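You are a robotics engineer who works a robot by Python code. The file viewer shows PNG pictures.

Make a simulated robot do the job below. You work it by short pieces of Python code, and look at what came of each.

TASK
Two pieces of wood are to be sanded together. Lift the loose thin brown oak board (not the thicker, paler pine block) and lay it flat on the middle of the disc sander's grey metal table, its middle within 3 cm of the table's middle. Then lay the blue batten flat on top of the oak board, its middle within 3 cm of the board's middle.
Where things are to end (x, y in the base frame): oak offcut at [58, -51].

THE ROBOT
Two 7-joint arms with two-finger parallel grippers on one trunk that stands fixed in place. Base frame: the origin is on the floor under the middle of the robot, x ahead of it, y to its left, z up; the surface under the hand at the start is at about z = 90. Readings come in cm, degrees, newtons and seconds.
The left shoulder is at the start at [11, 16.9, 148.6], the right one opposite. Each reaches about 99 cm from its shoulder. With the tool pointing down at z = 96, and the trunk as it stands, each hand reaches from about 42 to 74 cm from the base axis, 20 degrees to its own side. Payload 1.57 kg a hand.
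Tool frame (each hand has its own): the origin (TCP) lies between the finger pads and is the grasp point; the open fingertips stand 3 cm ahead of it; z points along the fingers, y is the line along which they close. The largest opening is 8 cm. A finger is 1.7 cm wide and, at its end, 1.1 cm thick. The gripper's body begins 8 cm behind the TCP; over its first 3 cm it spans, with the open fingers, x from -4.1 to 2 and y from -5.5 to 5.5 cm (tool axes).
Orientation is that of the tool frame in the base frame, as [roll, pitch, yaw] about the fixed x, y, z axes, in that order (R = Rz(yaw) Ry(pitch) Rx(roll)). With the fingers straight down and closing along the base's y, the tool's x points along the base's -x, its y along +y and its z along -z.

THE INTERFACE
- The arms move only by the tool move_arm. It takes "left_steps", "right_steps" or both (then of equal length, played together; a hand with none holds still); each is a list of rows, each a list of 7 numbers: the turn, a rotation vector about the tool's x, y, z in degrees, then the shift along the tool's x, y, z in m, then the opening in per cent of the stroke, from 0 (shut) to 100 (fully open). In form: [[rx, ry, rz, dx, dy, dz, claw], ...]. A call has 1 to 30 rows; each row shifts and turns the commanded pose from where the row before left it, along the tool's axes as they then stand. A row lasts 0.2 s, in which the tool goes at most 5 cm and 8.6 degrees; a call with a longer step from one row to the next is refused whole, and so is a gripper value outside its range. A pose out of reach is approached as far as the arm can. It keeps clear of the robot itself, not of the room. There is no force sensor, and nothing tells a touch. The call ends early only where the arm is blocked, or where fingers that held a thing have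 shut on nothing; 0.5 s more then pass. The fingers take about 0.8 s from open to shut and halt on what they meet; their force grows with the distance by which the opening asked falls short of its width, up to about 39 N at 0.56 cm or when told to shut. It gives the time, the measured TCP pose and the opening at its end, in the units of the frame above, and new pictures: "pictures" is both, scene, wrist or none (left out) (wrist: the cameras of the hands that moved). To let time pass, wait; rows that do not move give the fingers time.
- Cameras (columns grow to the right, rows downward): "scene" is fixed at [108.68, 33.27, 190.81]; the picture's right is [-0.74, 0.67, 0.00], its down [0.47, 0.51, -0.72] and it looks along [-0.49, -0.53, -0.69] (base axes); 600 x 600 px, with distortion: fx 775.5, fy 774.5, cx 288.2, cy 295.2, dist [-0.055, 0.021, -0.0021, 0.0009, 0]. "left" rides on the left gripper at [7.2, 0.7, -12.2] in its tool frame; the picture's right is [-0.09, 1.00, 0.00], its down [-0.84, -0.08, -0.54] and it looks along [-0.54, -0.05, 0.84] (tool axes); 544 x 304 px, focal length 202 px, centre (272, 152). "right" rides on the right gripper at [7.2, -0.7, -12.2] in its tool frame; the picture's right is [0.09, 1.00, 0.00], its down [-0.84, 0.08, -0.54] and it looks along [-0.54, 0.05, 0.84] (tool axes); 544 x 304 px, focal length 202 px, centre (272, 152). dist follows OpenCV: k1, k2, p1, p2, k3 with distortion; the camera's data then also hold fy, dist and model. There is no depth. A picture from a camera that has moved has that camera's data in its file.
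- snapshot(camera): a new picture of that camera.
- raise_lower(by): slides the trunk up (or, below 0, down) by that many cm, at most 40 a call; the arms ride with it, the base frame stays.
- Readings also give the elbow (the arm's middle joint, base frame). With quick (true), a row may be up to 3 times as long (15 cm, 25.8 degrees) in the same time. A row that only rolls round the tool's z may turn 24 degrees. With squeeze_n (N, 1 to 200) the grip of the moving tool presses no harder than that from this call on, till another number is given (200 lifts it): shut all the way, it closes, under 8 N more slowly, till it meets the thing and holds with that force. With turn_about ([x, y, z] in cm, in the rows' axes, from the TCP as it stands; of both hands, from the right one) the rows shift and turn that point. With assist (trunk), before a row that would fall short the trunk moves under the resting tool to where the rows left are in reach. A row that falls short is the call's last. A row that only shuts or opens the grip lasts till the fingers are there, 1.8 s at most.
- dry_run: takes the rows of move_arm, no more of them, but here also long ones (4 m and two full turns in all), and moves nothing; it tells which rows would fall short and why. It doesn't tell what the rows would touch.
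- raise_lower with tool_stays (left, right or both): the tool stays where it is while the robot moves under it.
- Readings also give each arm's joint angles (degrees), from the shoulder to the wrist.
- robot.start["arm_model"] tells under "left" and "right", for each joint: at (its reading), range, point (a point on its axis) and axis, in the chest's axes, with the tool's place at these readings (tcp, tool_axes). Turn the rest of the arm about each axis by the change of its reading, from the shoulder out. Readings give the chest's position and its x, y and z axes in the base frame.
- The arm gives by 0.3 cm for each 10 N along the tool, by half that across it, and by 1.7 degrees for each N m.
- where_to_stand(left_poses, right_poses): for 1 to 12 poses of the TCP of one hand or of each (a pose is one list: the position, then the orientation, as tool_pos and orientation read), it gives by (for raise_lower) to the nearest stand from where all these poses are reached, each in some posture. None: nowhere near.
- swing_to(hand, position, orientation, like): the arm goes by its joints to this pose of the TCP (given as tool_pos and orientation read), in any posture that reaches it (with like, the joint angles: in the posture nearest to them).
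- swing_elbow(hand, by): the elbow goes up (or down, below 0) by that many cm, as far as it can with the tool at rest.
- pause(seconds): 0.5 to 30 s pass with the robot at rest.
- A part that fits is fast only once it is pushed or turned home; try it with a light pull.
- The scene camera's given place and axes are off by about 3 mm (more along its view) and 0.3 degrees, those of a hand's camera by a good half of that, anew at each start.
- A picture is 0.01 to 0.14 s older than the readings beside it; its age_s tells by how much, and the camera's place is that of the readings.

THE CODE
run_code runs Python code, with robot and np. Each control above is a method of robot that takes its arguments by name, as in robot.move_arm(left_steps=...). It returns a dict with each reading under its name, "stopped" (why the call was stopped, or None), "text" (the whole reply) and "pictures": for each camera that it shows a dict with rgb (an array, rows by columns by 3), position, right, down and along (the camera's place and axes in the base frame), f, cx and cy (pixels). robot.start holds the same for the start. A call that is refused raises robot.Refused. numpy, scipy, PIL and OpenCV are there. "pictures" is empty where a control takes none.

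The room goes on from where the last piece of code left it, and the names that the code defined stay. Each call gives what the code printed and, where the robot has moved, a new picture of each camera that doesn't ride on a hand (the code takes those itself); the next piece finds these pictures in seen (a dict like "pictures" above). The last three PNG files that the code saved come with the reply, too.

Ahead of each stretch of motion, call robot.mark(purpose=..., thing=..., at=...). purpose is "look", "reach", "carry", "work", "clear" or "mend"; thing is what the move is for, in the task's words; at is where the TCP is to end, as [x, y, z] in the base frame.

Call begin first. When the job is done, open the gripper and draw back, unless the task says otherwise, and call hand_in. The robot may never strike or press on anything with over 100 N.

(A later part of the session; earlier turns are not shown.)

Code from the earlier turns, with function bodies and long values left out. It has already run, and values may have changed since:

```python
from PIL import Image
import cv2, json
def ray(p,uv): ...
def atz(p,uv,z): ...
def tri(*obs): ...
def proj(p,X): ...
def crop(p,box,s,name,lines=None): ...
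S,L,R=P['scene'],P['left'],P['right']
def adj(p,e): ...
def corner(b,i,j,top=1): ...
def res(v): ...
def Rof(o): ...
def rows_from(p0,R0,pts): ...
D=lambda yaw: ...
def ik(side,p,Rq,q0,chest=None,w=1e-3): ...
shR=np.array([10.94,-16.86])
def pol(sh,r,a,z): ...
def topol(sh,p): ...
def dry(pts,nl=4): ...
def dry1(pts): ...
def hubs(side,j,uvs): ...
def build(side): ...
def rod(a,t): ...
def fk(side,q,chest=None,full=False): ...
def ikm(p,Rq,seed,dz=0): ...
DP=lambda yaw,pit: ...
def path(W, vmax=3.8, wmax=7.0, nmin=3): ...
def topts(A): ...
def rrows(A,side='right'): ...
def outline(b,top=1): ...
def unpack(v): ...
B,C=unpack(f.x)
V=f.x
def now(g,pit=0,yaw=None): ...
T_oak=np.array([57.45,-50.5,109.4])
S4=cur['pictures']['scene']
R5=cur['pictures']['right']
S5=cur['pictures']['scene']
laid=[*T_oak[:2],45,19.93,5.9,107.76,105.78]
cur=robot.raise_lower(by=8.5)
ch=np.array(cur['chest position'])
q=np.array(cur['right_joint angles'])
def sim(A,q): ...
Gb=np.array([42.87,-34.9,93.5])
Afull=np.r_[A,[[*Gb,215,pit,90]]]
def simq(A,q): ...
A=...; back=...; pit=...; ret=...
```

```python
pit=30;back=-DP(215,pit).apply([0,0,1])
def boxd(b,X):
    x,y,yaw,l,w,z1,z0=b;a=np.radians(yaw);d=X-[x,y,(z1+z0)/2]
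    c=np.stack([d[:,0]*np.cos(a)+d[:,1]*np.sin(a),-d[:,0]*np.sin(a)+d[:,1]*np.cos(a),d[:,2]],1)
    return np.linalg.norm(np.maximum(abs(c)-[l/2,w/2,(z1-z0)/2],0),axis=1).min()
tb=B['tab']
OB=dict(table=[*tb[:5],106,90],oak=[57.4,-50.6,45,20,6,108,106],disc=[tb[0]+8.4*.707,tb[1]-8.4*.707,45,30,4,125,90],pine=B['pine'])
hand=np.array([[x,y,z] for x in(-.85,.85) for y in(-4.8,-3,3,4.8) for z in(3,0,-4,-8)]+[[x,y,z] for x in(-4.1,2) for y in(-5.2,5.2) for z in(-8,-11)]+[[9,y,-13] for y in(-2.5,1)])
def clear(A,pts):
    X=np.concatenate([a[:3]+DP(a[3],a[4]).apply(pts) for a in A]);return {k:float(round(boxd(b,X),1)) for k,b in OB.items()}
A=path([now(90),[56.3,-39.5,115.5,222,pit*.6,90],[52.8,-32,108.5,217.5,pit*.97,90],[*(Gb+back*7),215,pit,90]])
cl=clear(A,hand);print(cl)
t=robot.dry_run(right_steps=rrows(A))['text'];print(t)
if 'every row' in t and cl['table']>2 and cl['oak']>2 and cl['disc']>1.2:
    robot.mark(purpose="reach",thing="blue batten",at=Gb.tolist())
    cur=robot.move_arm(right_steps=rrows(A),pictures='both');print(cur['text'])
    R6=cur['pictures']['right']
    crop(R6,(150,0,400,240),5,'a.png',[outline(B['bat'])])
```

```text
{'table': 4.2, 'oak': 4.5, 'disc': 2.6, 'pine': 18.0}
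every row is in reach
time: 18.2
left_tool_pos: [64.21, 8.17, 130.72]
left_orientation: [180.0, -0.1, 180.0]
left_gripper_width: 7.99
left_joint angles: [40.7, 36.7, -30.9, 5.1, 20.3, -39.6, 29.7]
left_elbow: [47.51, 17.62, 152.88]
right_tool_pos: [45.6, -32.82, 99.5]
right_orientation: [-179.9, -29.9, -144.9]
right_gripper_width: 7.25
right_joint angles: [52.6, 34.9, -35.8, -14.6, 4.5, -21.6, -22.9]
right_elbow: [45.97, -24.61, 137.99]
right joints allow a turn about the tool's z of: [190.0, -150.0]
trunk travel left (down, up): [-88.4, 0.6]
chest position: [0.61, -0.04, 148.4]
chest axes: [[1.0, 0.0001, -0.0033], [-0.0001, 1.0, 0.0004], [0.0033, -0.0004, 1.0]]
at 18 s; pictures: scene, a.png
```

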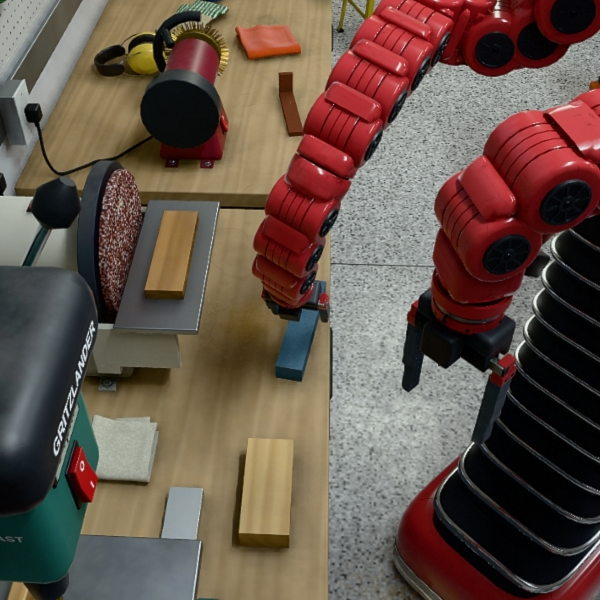

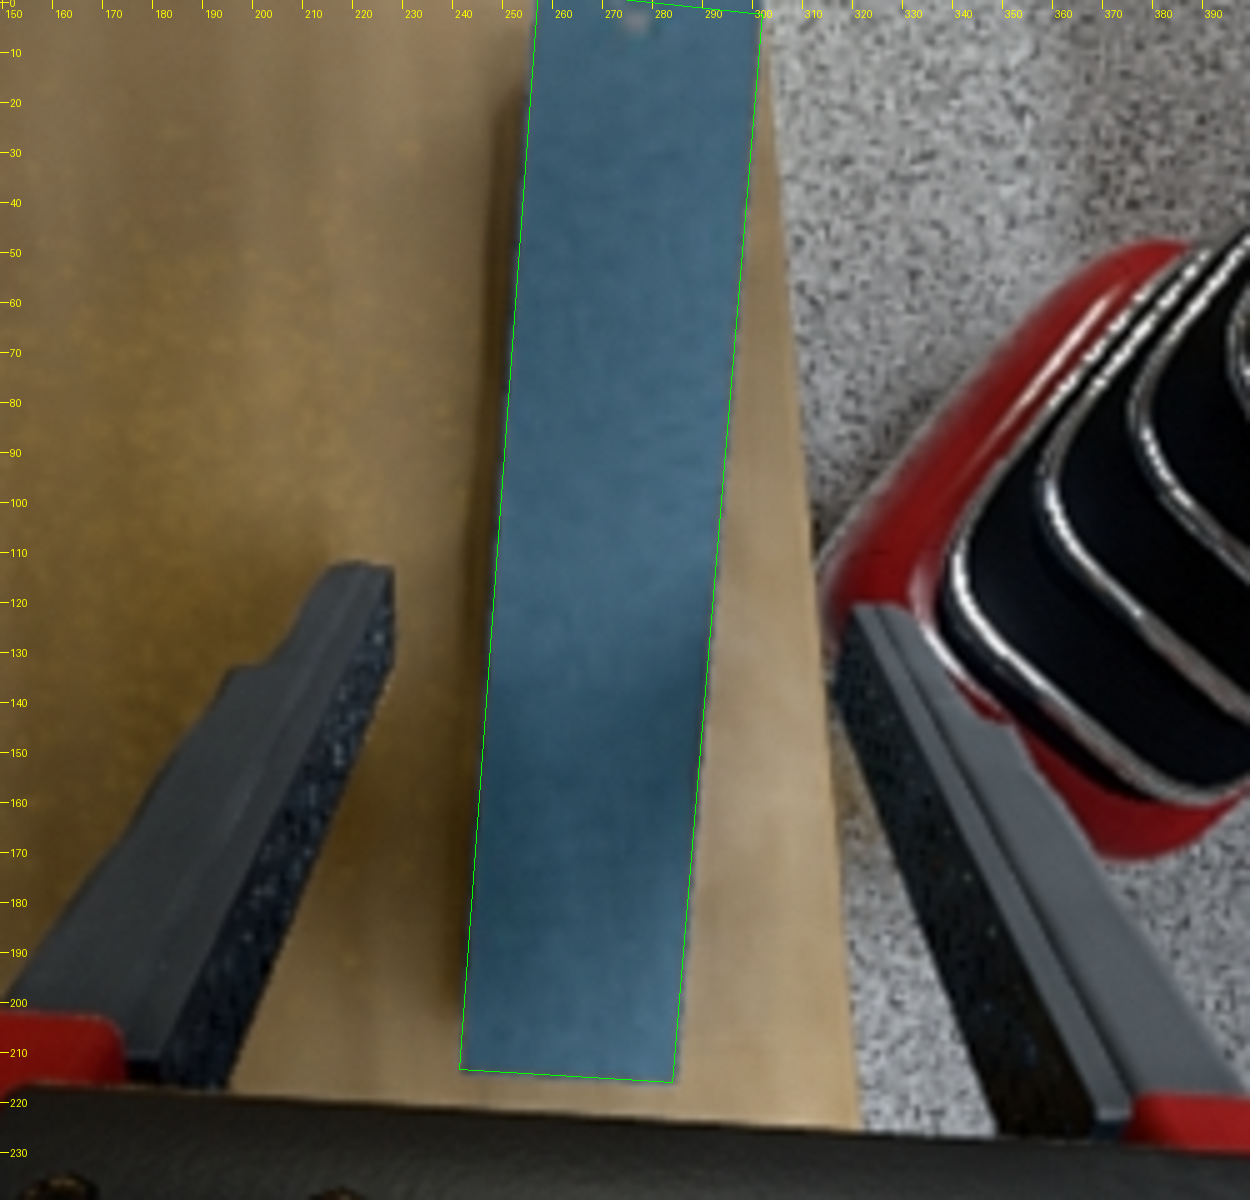

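```python
e35=np.array([np.cos(np.radians(35)),np.sin(np.radians(35)),0]);e45=np.array([.7071,.7071,0])
Gb2=Gb+.8*e35
A=path([now(90,pit),[*Gb2,215,pit,90]],vmax=3)
A=np.r_[A,[[*A[-1,:5],0]]]
oc=np.array([atz(C['S'],u,107.95) for u in [(143.6,289.3),(181.7,290.3)]]);print(oc,oc.mean(0)-9.98*e45)
Tb=np.array([57.4,-50.6,111.5])+.6*e45
Ac=path([[*Gb2,215,pit,0],[*(Gb2+[.3,.2,2]),215,pit,0],[47.5,-31.3,100.5,215.5,pit,0],[52,-30,109,218,pit,0],[55.5,-35,114.8,222,pit,0],[57.3,-43.5,115,224,pit,0],[*Tb[:2],113.6,225,pit,0]])
print(len(A),len(Ac))
t=robot.dry_run(right_steps=rrows(np.r_[A,Ac,[[*Tb[:2],111.2,225,pit,0]]]))['text'];print(t)
Rg=DP(215,pit)
bp=np.array([corner(B['bat'],i,j,k) for i in np.linspace(-1,1,23) for j in(-1,0,1) for k in(0,1)]);bp=Rg.inv().apply(bp-Gb2)
fine=np.concatenate([np.linspace(a,b,5) for a,b in zip(Ac[:-1],Ac[1:])])
print(clear(fine,bp),clear(fine,hand))
if 'every row' in t:
    cur=robot.move_arm(right_steps=rrows(A),squeeze_n=30,pictures='both');print(cur['text'])
    R7=cur['pictures']['right'];G_bat=dict(cur)
    crop(R7,(150,0,400,240),4,'a.png',[outline(B['bat'])])
```

```text
[[ 66.43 -45.79 107.95]
 [ 62.21 -41.62 107.95]] [ 57.26 -50.76 107.95]
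6 14
every row is in reach
{'table': 3.9, 'oak': 1.9, 'disc': 4.6, 'pine': 9.8} {'table': 4.6, 'oak': 2.6, 'disc': 1.7, 'pine': 16.9}
time: 21.3
left_tool_pos: [64.2, 8.15, 130.72]
left_orientation: [180.0, -0.1, 180.0]
left_gripper_width: 7.99
left_joint angles: [40.8, 36.7, -31.0, 5.1, 20.2, -39.6, 29.7]
left_elbow: [47.51, 17.62, 152.88]
right_tool_pos: [43.67, -34.37, 93.66]
right_orientation: [179.7, -30.2, -144.9]
right_gripper_width: 4.45
right_joint angles: [54.0, 30.0, -30.7, -13.9, -14.9, -20.9, -17.4]
right_elbow: [44.87, -27.52, 132.89]
right joints allow a turn about the tool's z of: [190.0, -150.0]
trunk travel left (down, up): [-88.4, 0.6]
chest position: [0.53, -0.14, 148.44]
chest axes: [[1.0, 0.0, -0.0033], [0.0, 1.0, 0.0005], [0.0033, -0.0005, 1.0]]
at 21 s; pictures: scene, a.png
```

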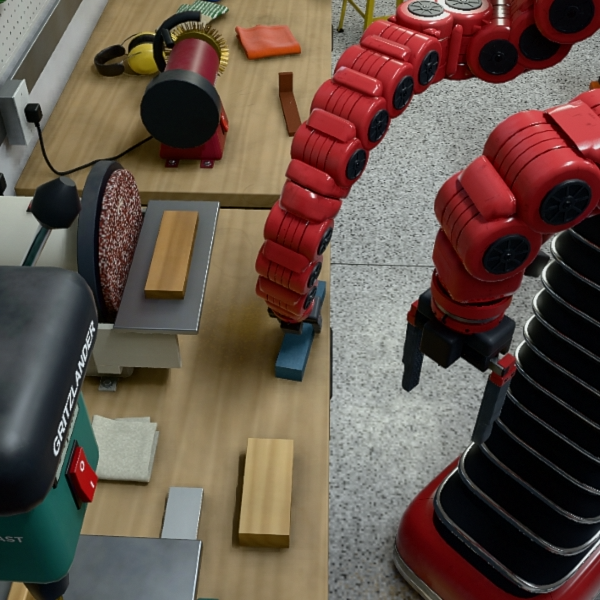

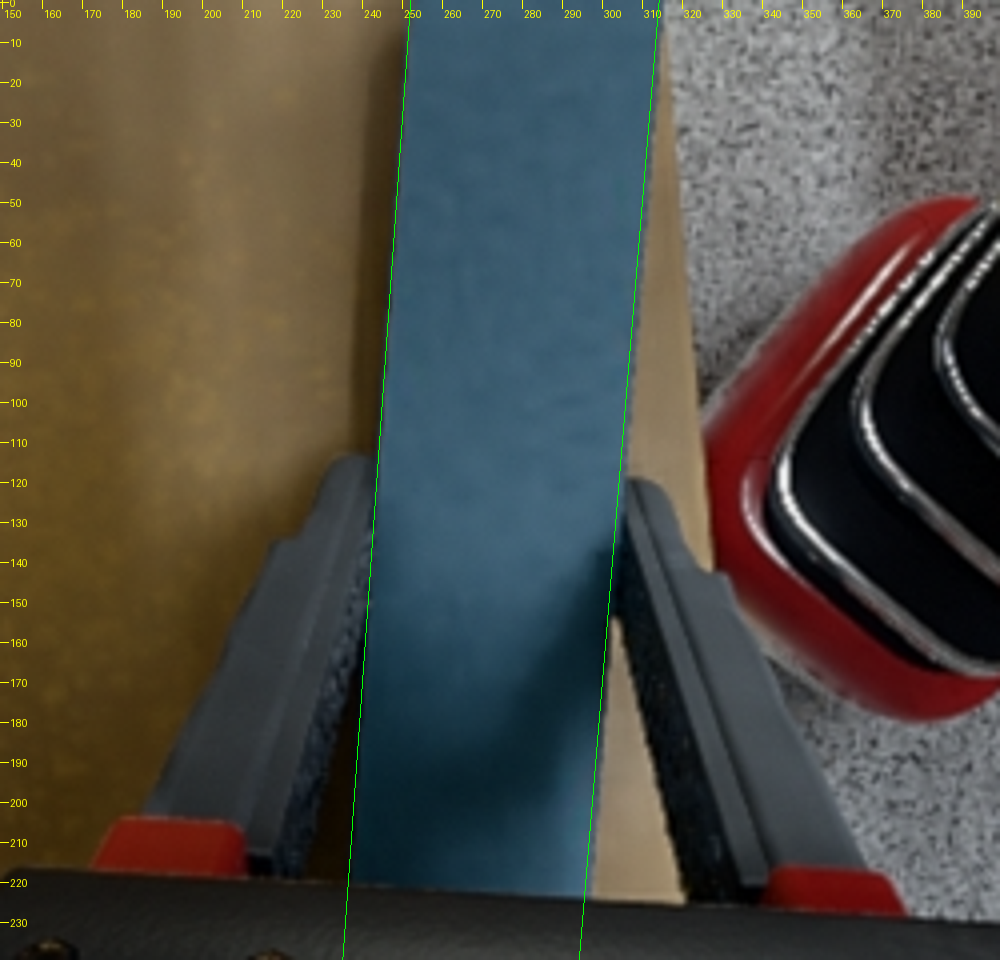

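```python
Tb=np.array([57.35,-50.62,111.7])+.65*e45
p=np.array(cur['right_tool_pos'])
Ac=path([now(0,pit),[*(p+[.3,.2,2]),215,pit,0],[47.5,-31.3,100.5,215.5,pit,0],[52,-30,109,218,pit,0],[55.5,-35,114.8,222,pit,0],[57.3,-43.5,115,224,pit,0],[*Tb[:2],113.8,225,pit,0]])
t=robot.dry_run(right_steps=rrows(np.r_[Ac,[[*Tb[:2],111.3,225,pit,0]]]))['text'];print(t)
if 'every row' in t:
    robot.mark(purpose="carry",thing="blue batten",at=Tb.tolist())
    cur=robot.move_arm(right_steps=rrows(Ac),pictures='both');print(cur['text'])
    R8=cur['pictures']['right'];S8=cur['pictures']['scene']
    p=np.array(cur['right_tool_pos'])-.95*e45;held=[p[0],p[1],cur['right_orientation'][2],22,4.52,p[2]-1,p[2]-3.87]
    laid=[57.33,-50.68,45.2,19.93,5.9,107.9,105.9]
    crop(R8,(100,0,444,260),4,'a.png',[outline(B['tab']),outline(held),outline(laid)])
    crop(adj(S8,V[:6]),(70,130,260,350),5,'b.png',[outline(held),outline(held,0)])
```

```text
every row is in reach
time: 24.3
left_tool_pos: [64.2, 8.13, 130.72]
left_orientation: [180.0, -0.1, 180.0]
left_gripper_width: 7.99
left_joint angles: [40.8, 36.7, -30.9, 5.2, 20.2, -39.7, 29.8]
left_elbow: [47.5, 17.82, 152.47]
right_tool_pos: [56.79, -40.33, 115.28]
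right_orientation: [180.0, -29.9, -136.8]
right_gripper_width: 0.58
right_joint angles: [53.0, 35.0, -27.9, -4.7, -7.9, -33.9, -43.8]
right_elbow: [47.58, -29.86, 145.05]
right joints allow a turn about the tool's z of: [210.0, -120.0]
trunk travel left (down, up): [-88.4, 0.6]
chest position: [0.39, -0.08, 148.51]
chest axes: [[1.0, 0.0, -0.0034], [0.0, 1.0, 0.0007], [0.0034, -0.0007, 1.0]]
stopped in row 10 (right hand): the held thing left the tool; the commanded pose is now the measured one
at 24 s; pictures: scene, a.png, b.png
```

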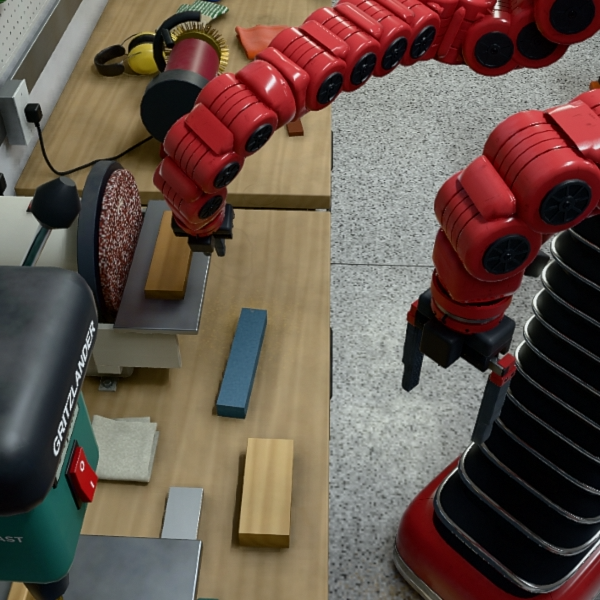

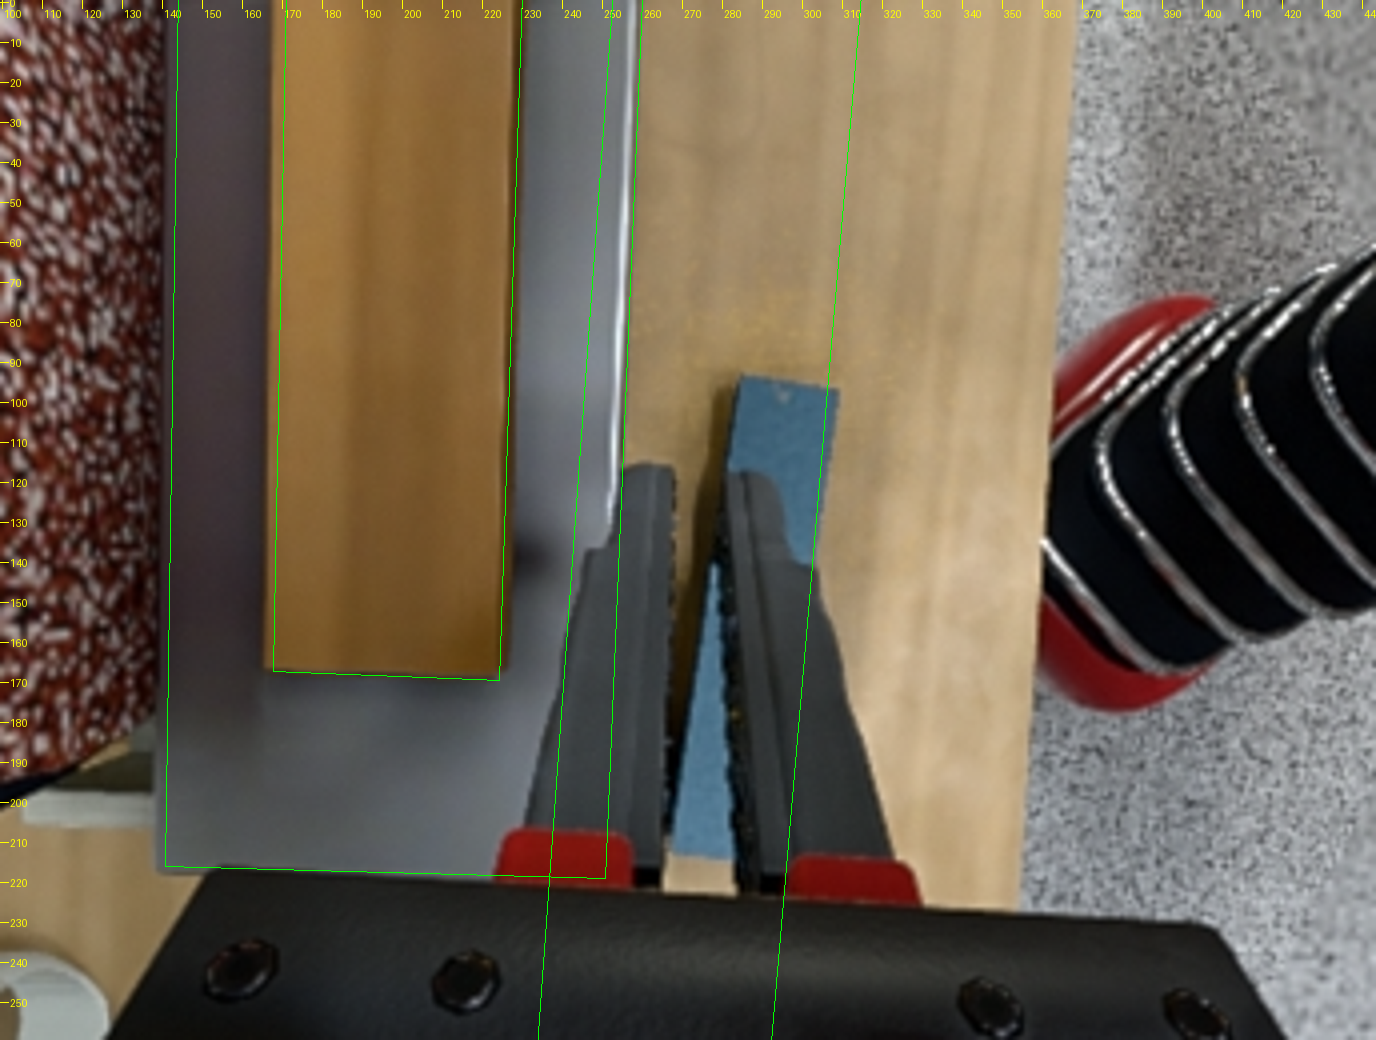

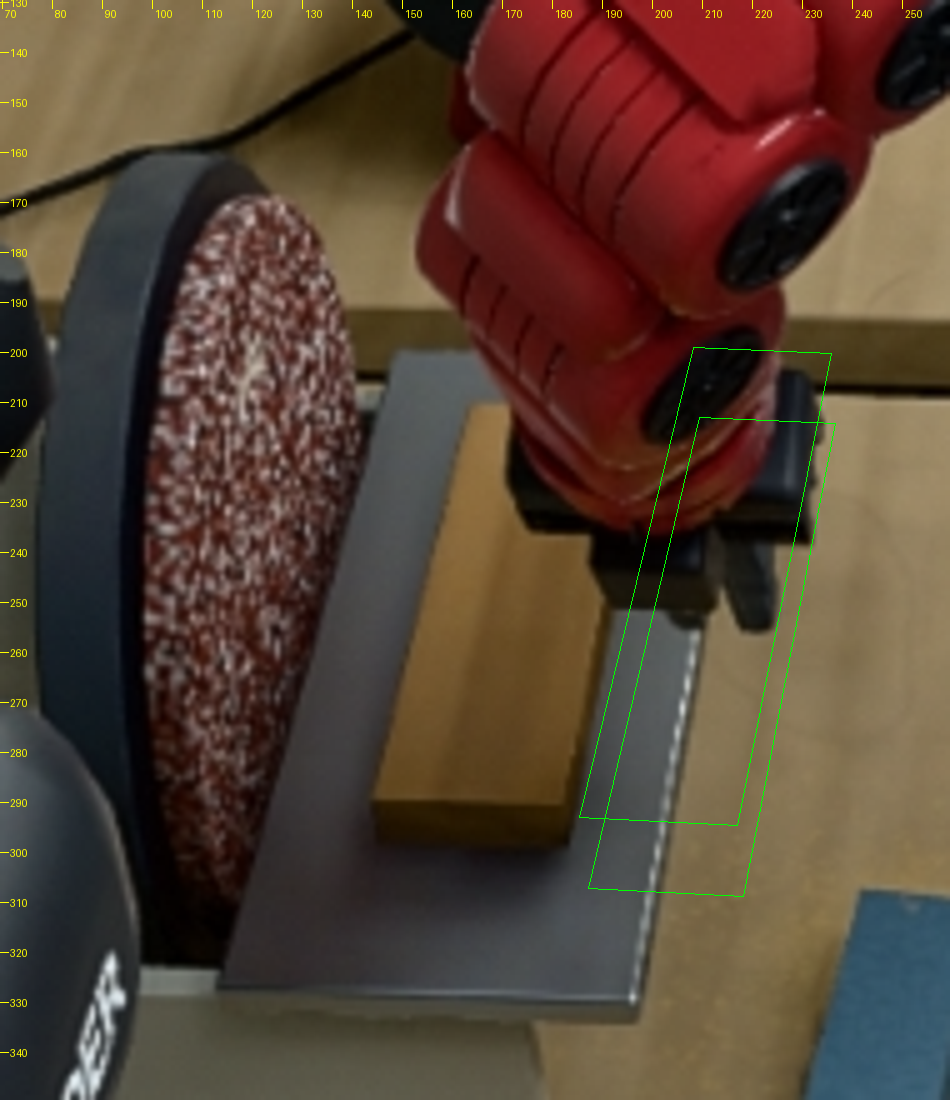

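```python
S9=robot.snapshot(camera='scene')['pictures']['scene'];R9=robot.snapshot(camera='right')['pictures']['right'];L9=robot.snapshot(camera='left')['pictures']['left']
crop(S9,(200,295,285,430),8,'a.png')
crop(R9,(250,80,330,230),7,'b.png')
d=np.abs(cv2.GaussianBlur(S9['rgb'],(3,3),0).astype(int)-cv2.GaussianBlur(S['rgb'],(3,3),0)).max(2)
im=Image.new('RGB',(1688,608));im.paste(Image.fromarray(np.clip(d*4,0,255).astype('uint8')),(0,0));im.paste(Image.fromarray(L9['rgb']).resize((1088,608),Image.BICUBIC),(600,0));im.save('c.png')
print(np.array(rows_from(G_bat['right_tool_pos'],Rof(G_bat['right_orientation']),topts(Ac)))*[1,1,1,100,100,100,1]);print(Ac)
```

```text
[[ 0.26 -0.2   0.07  0.52 -0.   -1.3   0.  ]
 [ 0.03  0.   -0.06 -0.01  0.14 -2.75  0.  ]
 [ 0.16  0.   -0.28 -1.19  0.24 -3.44  0.  ]
 [ 0.28  0.   -0.48 -0.19 -0.39 -3.61  0.  ]
 [ 0.46  0.   -0.8   0.19 -0.52 -3.61  0.  ]
 [ 0.62  0.   -1.08  0.33 -0.86 -3.53  0.  ]
 [ 0.82  0.   -1.41  1.16 -2.03 -2.75  0.  ]
 [ 0.85 -0.   -1.48  1.61 -2.8  -1.65  0.  ]
 [ 0.64  0.   -1.11  1.42 -3.31  0.32  0.  ]
 [ 0.39  0.   -0.67  1.67 -3.12  0.87  0.  ]
 [ 0.33  0.   -0.57  1.85 -2.95  1.09  0.  ]
 [ 0.24 -0.   -0.42  1.41 -2.36  1.37  0.  ]
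 [ 0.13  0.   -0.22  0.84 -1.41  1.03  0.  ]
 [ 0.05 -0.   -0.08  0.36 -0.56  0.44  0.  ]]
[[ 43.84 -34.26  95.05 215.01  30.     0.  ]
 [ 44.89 -33.35  97.42 215.08  30.     0.  ]
 [ 47.   -31.58  99.8  215.4   30.     0.  ]
 [ 48.83 -30.75 102.84 215.96  30.     0.  ]
 [ 50.46 -30.21 106.05 216.88  30.     0.  ]
 [ 52.15 -30.01 109.27 218.12  30.     0.  ]
 [ 53.7  -31.38 112.24 219.75  30.     0.  ]
 [ 55.05 -33.9  114.47 221.46  30.     0.  ]
 [ 56.2  -37.3  114.9  222.75  30.     0.  ]
 [ 56.93 -40.87 114.98 223.52  30.     0.  ]
 [ 57.41 -44.49 114.96 224.18  30.     0.  ]
 [ 57.69 -47.51 114.48 224.66  30.     0.  ]
 [ 57.79 -49.39 114.01 224.91  30.     0.  ]
 [ 57.81 -50.16 113.8  225.    30.     0.  ]]
at 24 s; pictures: a.png, b.png, c.png
```

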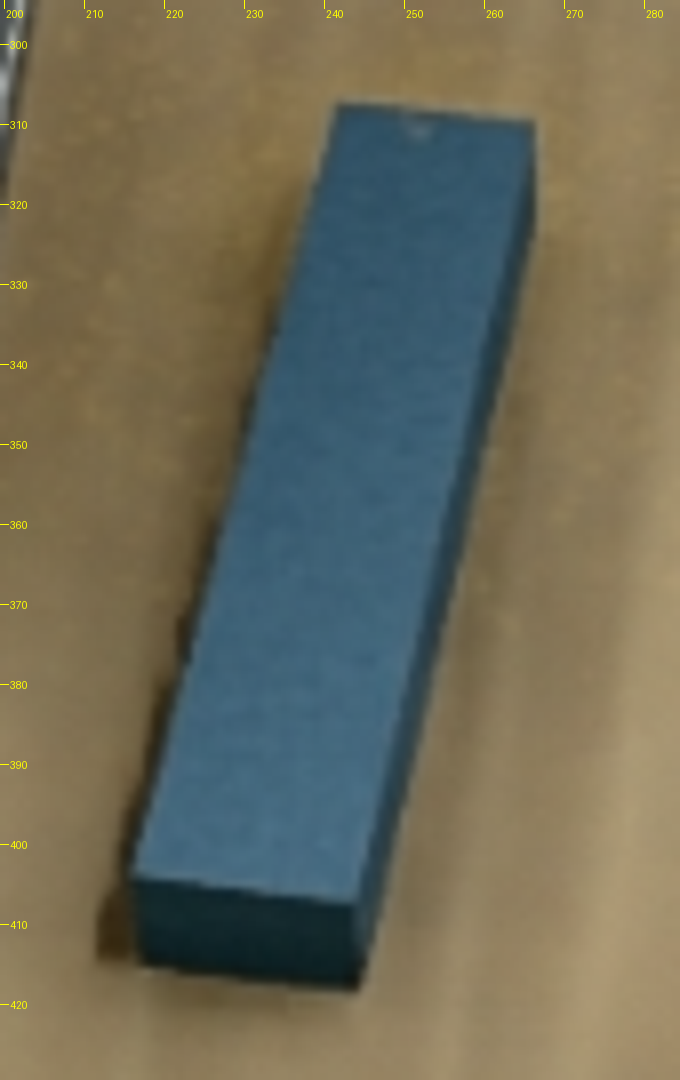

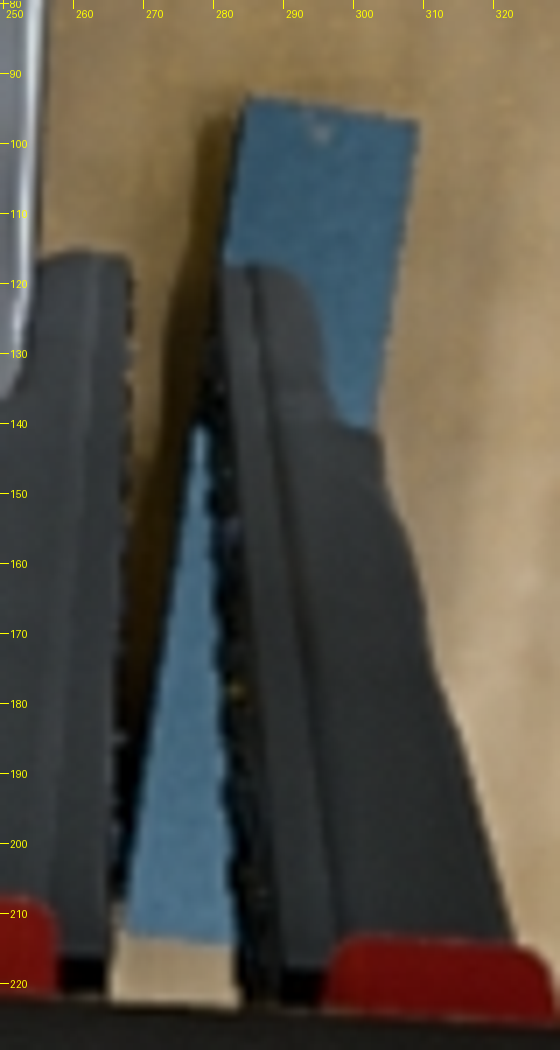

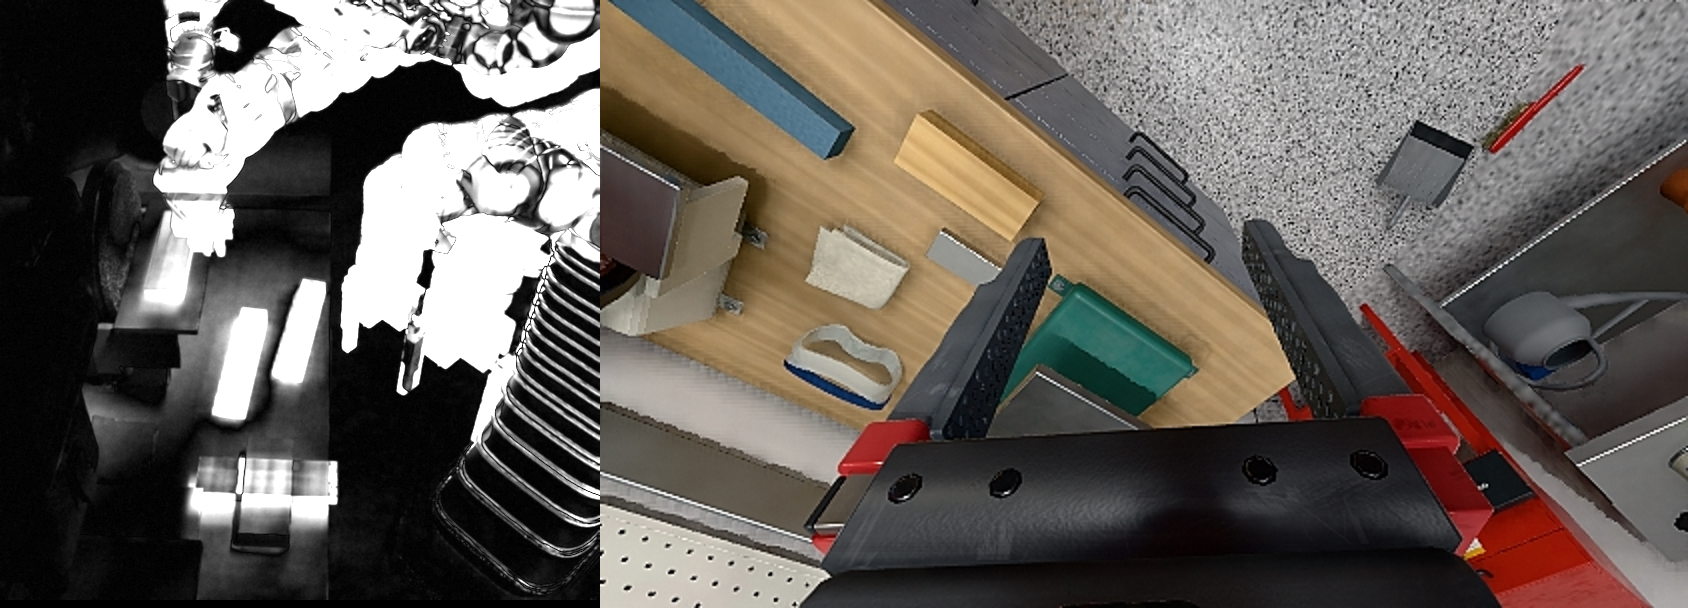

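```python
cs=np.array([atz(C['S'],u,92.7) for u in [(244.2,407.4),(216,404),(241.4,307),(266.3,309.6)]]);print(cs,cs.mean(0))
dv=(cs[0]+cs[1]-cs[2]-cs[3])/2;print(np.degrees(np.arctan2(dv[1],dv[0])),np.linalg.norm(dv))
print([atz(R9,u,92.7) for u in [(267.5,213),(284.5,93),(309.5,96.7)]])
bc=cs.mean(0);by=np.degrees(np.arctan2(dv[1],dv[0]));eb=dv/np.linalg.norm(dv)
bat2=[bc[0],bc[1],by,22,4.52,92.7,89.8];print(topol(shR,bc))
q=np.array(cur['right_joint angles']);ch=np.array(cur['chest position'])
wrist=np.array([[3.8*np.cos(t),3.8*np.sin(t),z] for t in np.linspace(0,6.28,12) for z in(-12,-15,-18,-22)])
hand2=np.r_[hand,wrist]
def finer(A):return np.concatenate([np.linspace(a,b,5) for a,b in zip(A[:-1],A[1:])])
for pt_ in (0,5,10,15,20):
    bk=-DP(180+by,pt_).apply([0,0,1]);G=np.array([*bc[:2],93.35])+eb*1.8*np.sin(np.radians(pt_))
    A=path([now(7,30),[57,-32,111,180+by+2,(30+pt_)/2,60],[*(G+bk*7),180+by,pt_,90]])
    ret=np.array([[*G,180+by,pt_,90],[*(G+[0,0,2]),180+by,pt_,90],[*(G+bk*7+eb*2),180+by,pt_,90],[59,-28.5,109,180+by,pt_,90],[59.5,-35,114.5,222,pt_,90],[57.4,-50.6,114,225,pt_,90],[57.4,-50.6,111.2,225,pt_,90]])
    E,Q=simq(np.r_[A,ret],q);print(pt_,len(A),E,Q[len(A)].round(0),clear(finer(np.r_[A,ret[:-1]]),hand2))
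    print('   ',robot.dry_run(right_steps=rrows(np.r_[A,ret]))['text'])
```

```text
[[ 62.6  -27.21  92.7 ]
 [ 65.46 -30.75  92.7 ]
 [ 48.43 -44.68  92.7 ]
 [ 45.59 -41.18  92.7 ]] [ 55.52 -35.95  92.7 ]
39.319811851919766 22.003330226221895
[array([ 65.51, -30.66,  92.7 ]), array([ 48.42, -44.85,  92.7 ]), array([ 45.46, -41.33,  92.7 ])]
(np.float64(48.49846011765461), np.float64(-23.185735519602165))
0 9 [0.   0.   0.   0.54 1.   0.85 0.26 0.   0.   0.   0.   0.   2.11 1.33 0.   0.  ] [ 56.  31. -24. -13.   2. -13. -48.] {'table': 0.1, 'oak': 3.0, 'disc': 1.7, 'pine': 13.9}
    right hand would fall short: row 4, 5, 6, 7, 8, 13, 14, 15 (row 4: joint 2, 3 at its end (1 is at the shoulder); short by 1.6 cm and 4.0 degrees; another posture of the arm reaches the last pose; with assist the robot looks for a place from which the rows are in reach)
5 8 [0.   0.   0.   0.21 0.06 0.   0.   0.   0.   0.   0.   1.12 0.57 0.   0.  ] [ 54.  29. -24. -11.  -7. -16. -42.] {'table': 0.0, 'oak': 2.9, 'disc': 1.7, 'pine': 13.7}
    right hand would fall short: row 4, 12, 13, 14 (row 4: joint 2, 3 at its end (1 is at the shoulder); short by 1.1 cm and 2.0 degrees; another posture of the arm reaches the last pose; with assist the robot looks for a place from which the rows are in reach)
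10 8 [0.   0.   0.   0.   0.   0.   0.   0.   0.   0.   0.   0.06 0.   0.   0.  ] [ 55.  27. -24.  -7. -16. -21. -37.] {'table': 0.0, 'oak': 2.9, 'disc': 1.7, 'pine': 13.2}
    every row is in reach
15 8 [0. 0. 0. 0. 0. 0. 0. 0. 0. 0. 0. 0. 0. 0. 0.] [ 49.  26. -21.  -5. -21. -23. -37.] {'table': 0.0, 'oak': 2.9, 'disc': 1.7, 'pine': 12.3}
    every row is in reach
20 8 [0. 0. 0. 0. 0. 0. 0. 0. 0. 0. 0. 0. 0. 0. 0.] [ 40.  24. -17.  -3. -24. -26. -38.] {'table': 0.0, 'oak': 2.9, 'disc': 1.7, 'pine': 11.5}
    every row is in reach
at 24 s; pictures: scene
```

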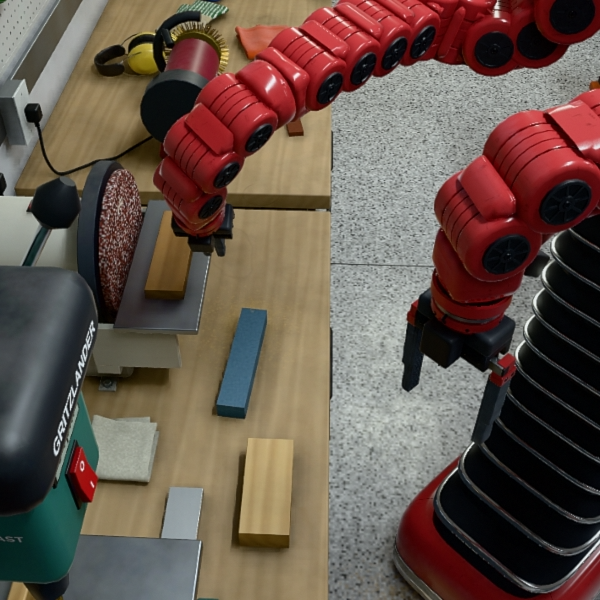

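```python
tb=B['tab'];a=np.radians(tb[2]);eu=np.array([np.cos(a),np.sin(a),0]);ev=np.array([-np.sin(a),np.cos(a),0]);tc=np.array([tb[0],tb[1],0])
UV=lambda u,v,z:tc+u*eu+v*ev+[0,0,z]
toUV=lambda X:np.array([(np.array(X)-tc)@eu,(np.array(X)-tc)@ev,X[2]])
X,e=tri((C['S'],(180,367)),(C['L'],(114.3,122)));print('bracket',toUV(X),e)
print('batten',toUV(bc),'edge',[toUV(atz(R9,u,105.9)) for u in [(258.3,10),(253.8,115)]],'batten by wrist',toUV((atz(R9,(267.5,213),92.7)+atz(R9,(309.5,96.7),92.7))/2))
OB['table']=[*tb[:5],106,104.4];ub=UV(0,-.8,0);OB['under']=[ub[0],ub[1],tb[2],32,11.2,105,90];OB['bat']=bat2
def handpts(g):
    h=g*.04
    return np.r_[[[x,s*(h+y),z] for x in(-.85,.85) for s in(-1,1) for y in(0,1.1) for z in(3,2,1,0)],[[x,s*(h+1.5),z] for x in(-1,1) for s in(-1,1) for z in range(-11,0)],
      [[x,y,z] for x in(-2,2) for y in(-4.3,4.3) for z in range(-13,-7)],[[-4.1,y,z] for y in(-2,2) for z in range(-13,-7)],[[x,y,z] for x in(5,10) for y in(-3,1.6) for z in range(-16,-10)],
      [[3.6*np.cos(t),3.6*np.sin(t),z] for t in np.linspace(0,6.28,13) for z in range(-22,-11)]]
def clearh(A):
    X=np.concatenate([a[:3]+DP(a[3],a[4]).apply(handpts(a[5])) for a in finer(A)]);return {k:float(round(boxd(b,X),1)) for k,b in OB.items()}
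for pt_ in (12,15,18,22):
    yw=180+by+1.5;G=np.array([*bc[:2],93.35])+eb*1.8*np.sin(np.radians(pt_))+.4*ev;g=toUV(G)
    Ad=path([now(7,30),[*UV(12.3,12.6,112),yw+1,27,50],[*UV(13.3,13.4,106),yw,pt_+4,78],[*UV(g[0]+1.9,g[1]+.3,99),yw,pt_,78]])
    Ag=path([Ad[-1],[*UV(g[0]+.9,g[1],96.2),yw,pt_,78],[*G,yw,pt_,78]],vmax=2.5)
    Tb=np.array([57.35,-50.62,111.45])+1.8*np.sin(np.radians(pt_))*e45
    Ar=path([[*G,yw,pt_,56],[*UV(g[0]+.5,g[1]+.2,96),yw,pt_,56],[*UV(13.5,13,103),yw+1,pt_,56],[*UV(15.5,12.2,110),223,pt_,56],[*UV(13,8.5,113.7),224,pt_,56],[*UV(6.5,3,114.3),225,pt_,56],[*Tb[:2],113.4,225,pt_,56]],vmax=4.4)
    bp=np.array([corner(bat2,i,j,k) for i in np.linspace(-1,1,45) for j in(-1,0,1) for k in(0,1)]);bp=DP(180+by,pt_).inv().apply(bp+.4*ev-G)
    Aall=np.r_[Ad,Ag,Ar];E,Q=simq(Aall,q)
    print(pt_,len(Ad),len(Ag),len(Ar),E.max().round(2),'\n down',clearh(np.r_[Ad,Ag]),'\n up',clearh(Ar),'\n load',clear(finer(Ar),bp))
    print('   ',robot.dry_run(right_steps=rrows(Aall[:30]))['text'])
```

```text
bracket [15.11  2.75 96.14] [0.01, 0.01]
batten [ 8.94 12.16 92.7 ] edge [array([ -8.21,   6.24, 105.9 ]), array([  3.56,   6.22, 105.9 ])] batten by wrist [ 8.89 12.16 92.7 ]
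12 9 5 12 0.0 
 down {'table': 1.3, 'oak': 4.4, 'disc': 10.8, 'pine': 13.2, 'under': 2.8, 'bat': 0.4} 
 up {'table': 1.7, 'oak': 2.3, 'disc': 2.6, 'pine': 13.9, 'under': 3.2, 'bat': 0.0} 
 load {'table': 3.1, 'oak': 1.9, 'disc': 4.6, 'pine': 4.7, 'under': 4.9, 'bat': 0.0}
    every row is in reach
15 8 5 12 0.0 
 down {'table': 1.2, 'oak': 4.5, 'disc': 10.9, 'pine': 12.6, 'under': 2.8, 'bat': 0.4} 
 up {'table': 1.6, 'oak': 2.3, 'disc': 2.6, 'pine': 13.3, 'under': 3.2, 'bat': 0.0} 
 load {'table': 3.1, 'oak': 1.9, 'disc': 4.6, 'pine': 4.8, 'under': 4.9, 'bat': 0.0}
    every row is in reach
18 8 5 12 0.0 
 down {'table': 1.2, 'oak': 4.7, 'disc': 10.9, 'pine': 12.1, 'under': 2.7, 'bat': 0.4} 
 up {'table': 1.5, 'oak': 2.3, 'disc': 2.6, 'pine': 12.8, 'under': 3.1, 'bat': 0.0} 
 load {'table': 3.1, 'oak': 1.9, 'disc': 4.6, 'pine': 4.8, 'under': 4.9, 'bat': 0.0}
    every row is in reach
22 8 5 12 0.0 
 down {'table': 1.1, 'oak': 5.0, 'disc': 10.9, 'pine': 11.4, 'under': 2.7, 'bat': 0.4} 
 up {'table': 1.5, 'oak': 2.3, 'disc': 2.6, 'pine': 12.1, 'under': 3.1, 'bat': 0.0} 
 load {'table': 3.1, 'oak': 1.9, 'disc': 4.6, 'pine': 4.9, 'under': 4.9, 'bat': 0.0}
    every row is in reach
at 24 s; pictures: scene
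```

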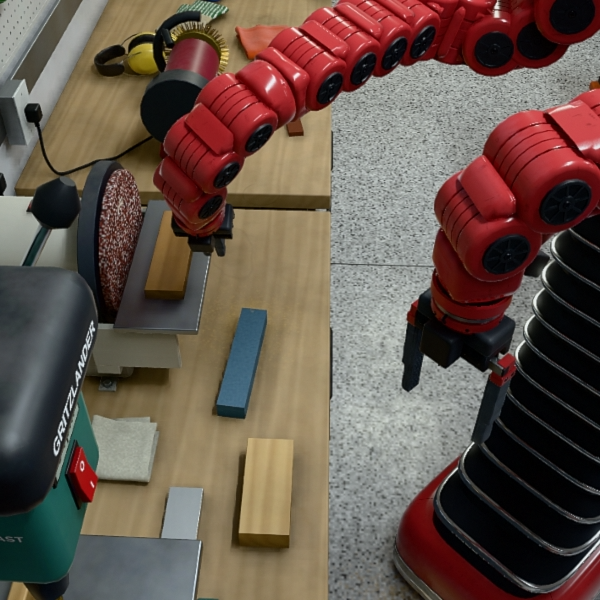

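```python
pt_=15;yw=180+by+1.0;G=np.array([*bc[:2],93.35])+eb*1.8*np.sin(np.radians(pt_))+.3*ev;g=toUV(G)
Ad=path([now(12,30),[*UV(12.3,12.6,112),yw+1,27,55],[*UV(13.3,13.4,106),yw,pt_+4,78],[*UV(g[0]+1.9,g[1]+.3,99),yw,pt_,78]],vmax=3.4)
t=robot.dry_run(right_steps=rrows(Ad))['text'];print(t,clearh(Ad))
if 'every row' in t:
    robot.mark(purpose="mend",thing="blue batten",at=G.tolist())
    cur=robot.move_arm(right_steps=rrows(Ad),pictures='both');print(cur['text']);print(toUV(cur['right_tool_pos']),g)
    R10=cur['pictures']['right'];S10=cur['pictures']['scene']
    crop(R10,(0,0,420,304),3,'a.png',[outline(bat2)])
    crop(S10,(150,230,310,430),5,'b.png')
```

```text
every row is in reach {'table': 1.5, 'oak': 4.9, 'disc': 10.8, 'pine': 14.5, 'under': 3.1, 'bat': 3.2}
time: 26.6
left_tool_pos: [64.2, 8.13, 130.73]
left_orientation: [180.0, -0.1, 180.0]
left_gripper_width: 7.99
left_joint angles: [40.6, 36.8, -30.8, 5.2, 20.4, -39.7, 29.8]
left_elbow: [47.5, 17.82, 152.47]
right_tool_pos: [56.6, -33.84, 98.95]
right_orientation: [179.8, -15.3, -139.8]
right_gripper_width: 6.13
right_joint angles: [55.1, 29.9, -28.8, -7.5, -9.9, -24.1, -33.6]
right_elbow: [46.41, -29.69, 136.01]
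right joints allow a turn about the tool's z of: [210.0, -130.0]
trunk travel left (down, up): [-88.4, 0.6]
chest position: [0.57, -0.08, 148.28]
chest axes: [[1.0, -0.0001, -0.0033], [0.0001, 1.0, 0.0005], [0.0033, -0.0005, 1.0]]
[11.2  12.89 98.95] [ 9.41 12.41 93.35]
at 27 s; pictures: scene, a.png, b.png
```

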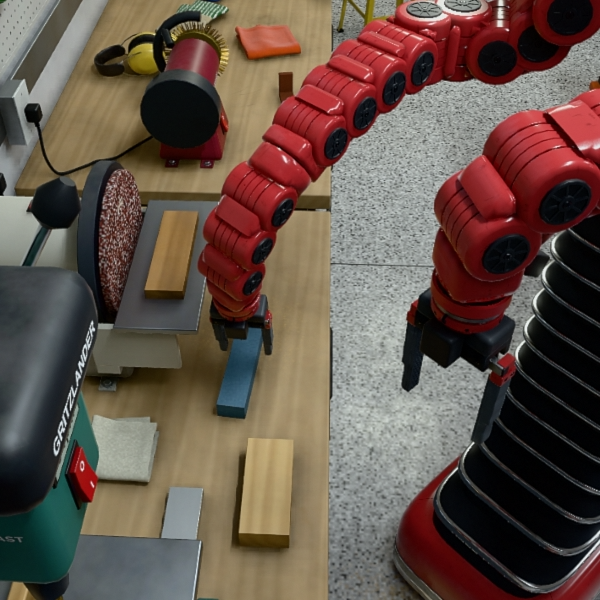

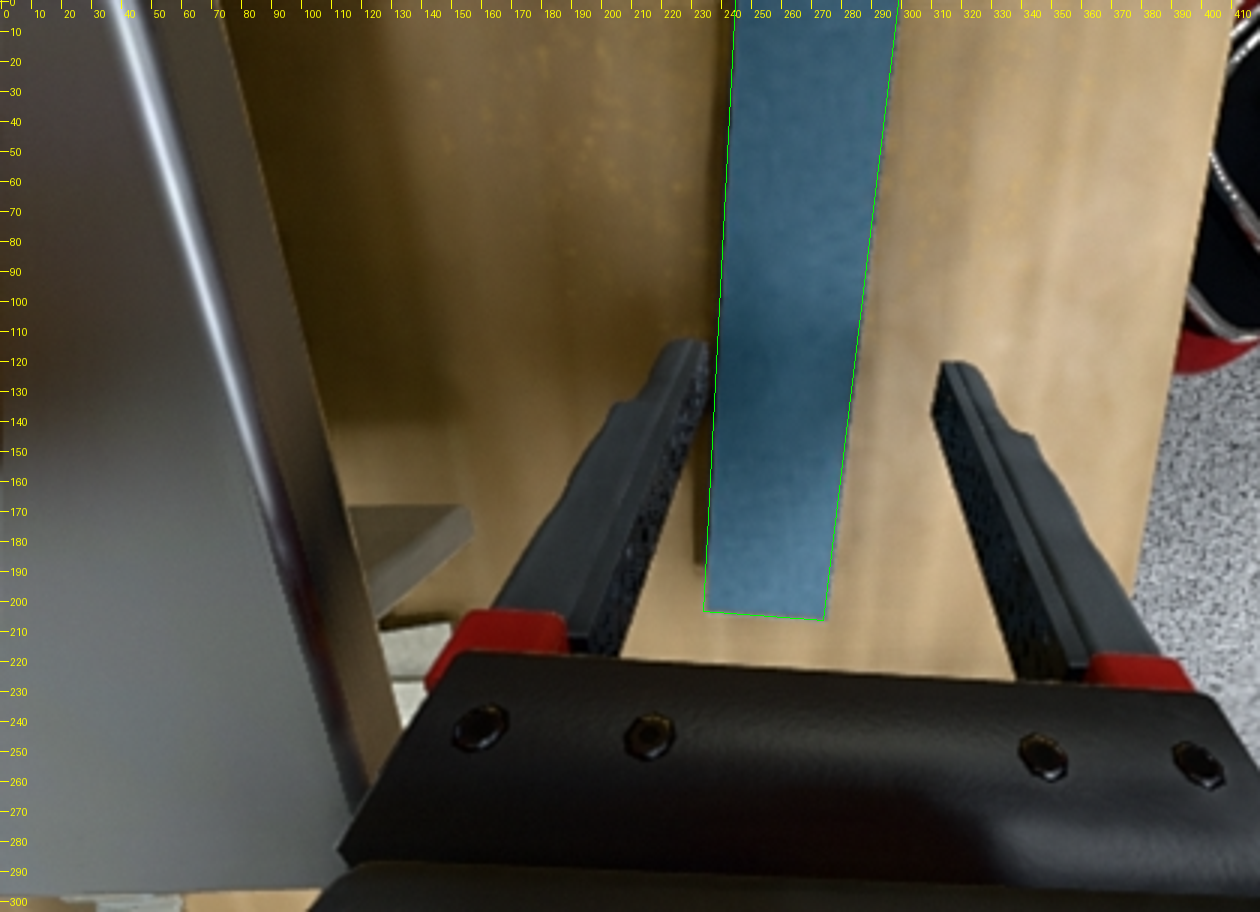

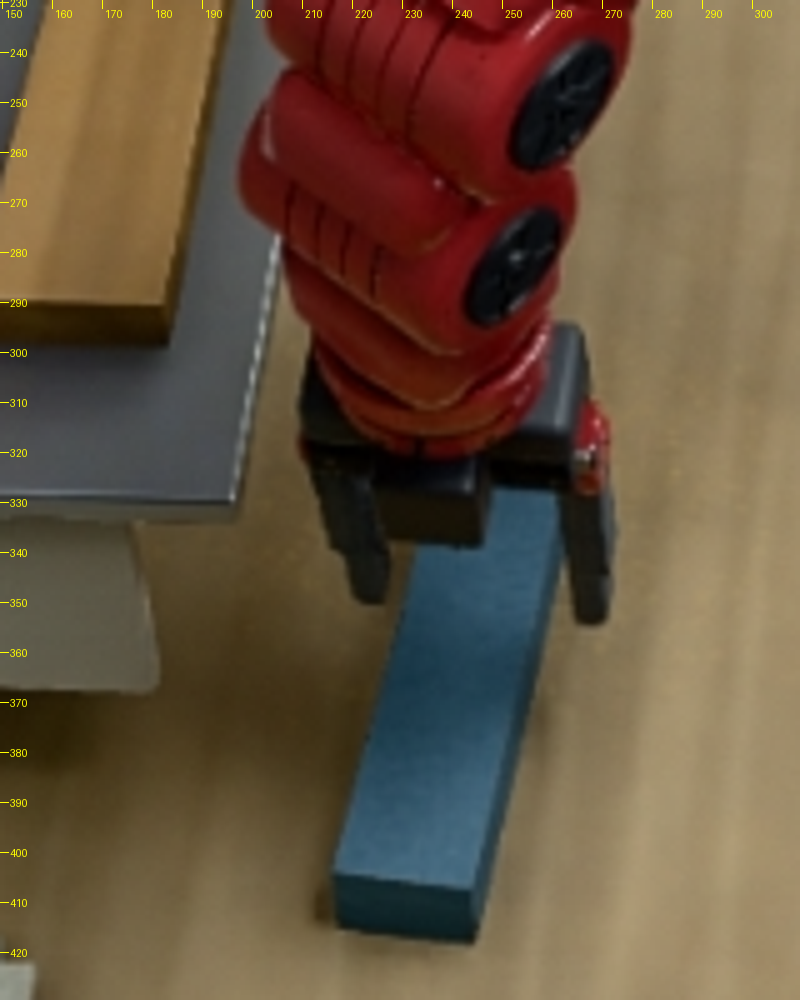

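```python
yw=180+by+.3
G=np.array([*bc[:2],93.4])+eb*.5+.12*ev
bk=-DP(yw,pt_).apply([0,0,1])
Ag=path([now(78,pt_),[*(G+bk*3.4+.05*ev),yw,pt_,78],[*G,yw,pt_,78]],vmax=2.0)
Ag=np.r_[Ag,[[*Ag[-1,:5],0]]]
t=robot.dry_run(right_steps=rrows(Ag))['text'];print(t,clearh(Ag[:-1]))
if 'every row' in t:
    cur=robot.move_arm(right_steps=rrows(Ag),squeeze_n=200,pictures='both');print(cur['text']);print(toUV(cur['right_tool_pos']))
    R11=cur['pictures']['right'];S11=cur['pictures']['scene'];G_bat=dict(cur)
    crop(R11,(0,0,420,304),3,'a.png',[outline(bat2)])
    crop(S11,(170,280,310,430),6,'b.png')
```

```text
every row is in reach {'table': 0.8, 'oak': 4.1, 'disc': 13.6, 'pine': 12.6, 'under': 2.3, 'bat': 0.7}
time: 29.3
left_tool_pos: [64.19, 8.16, 130.73]
left_orientation: [180.0, -0.1, -179.9]
left_gripper_width: 7.99
left_joint angles: [40.6, 36.8, -30.8, 5.2, 20.4, -39.7, 29.8]
left_elbow: [47.5, 17.82, 152.47]
right_tool_pos: [55.86, -35.61, 93.4]
right_orientation: [-179.8, -15.0, -140.4]
right_gripper_width: 4.44
right_joint angles: [49.4, 26.8, -22.1, -7.0, -18.8, -22.3, -35.2]
right_elbow: [46.16, -30.63, 131.37]
right joints allow a turn about the tool's z of: [230.0, -130.0]
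trunk travel left (down, up): [-88.4, 0.6]
chest position: [0.55, -0.07, 148.28]
chest axes: [[1.0, 0.0, -0.0032], [0.0, 1.0, 0.0005], [0.0032, -0.0005, 1.0]]
[ 9.43 12.16 93.4 ]
at 29 s; pictures: scene, a.png, b.png
```

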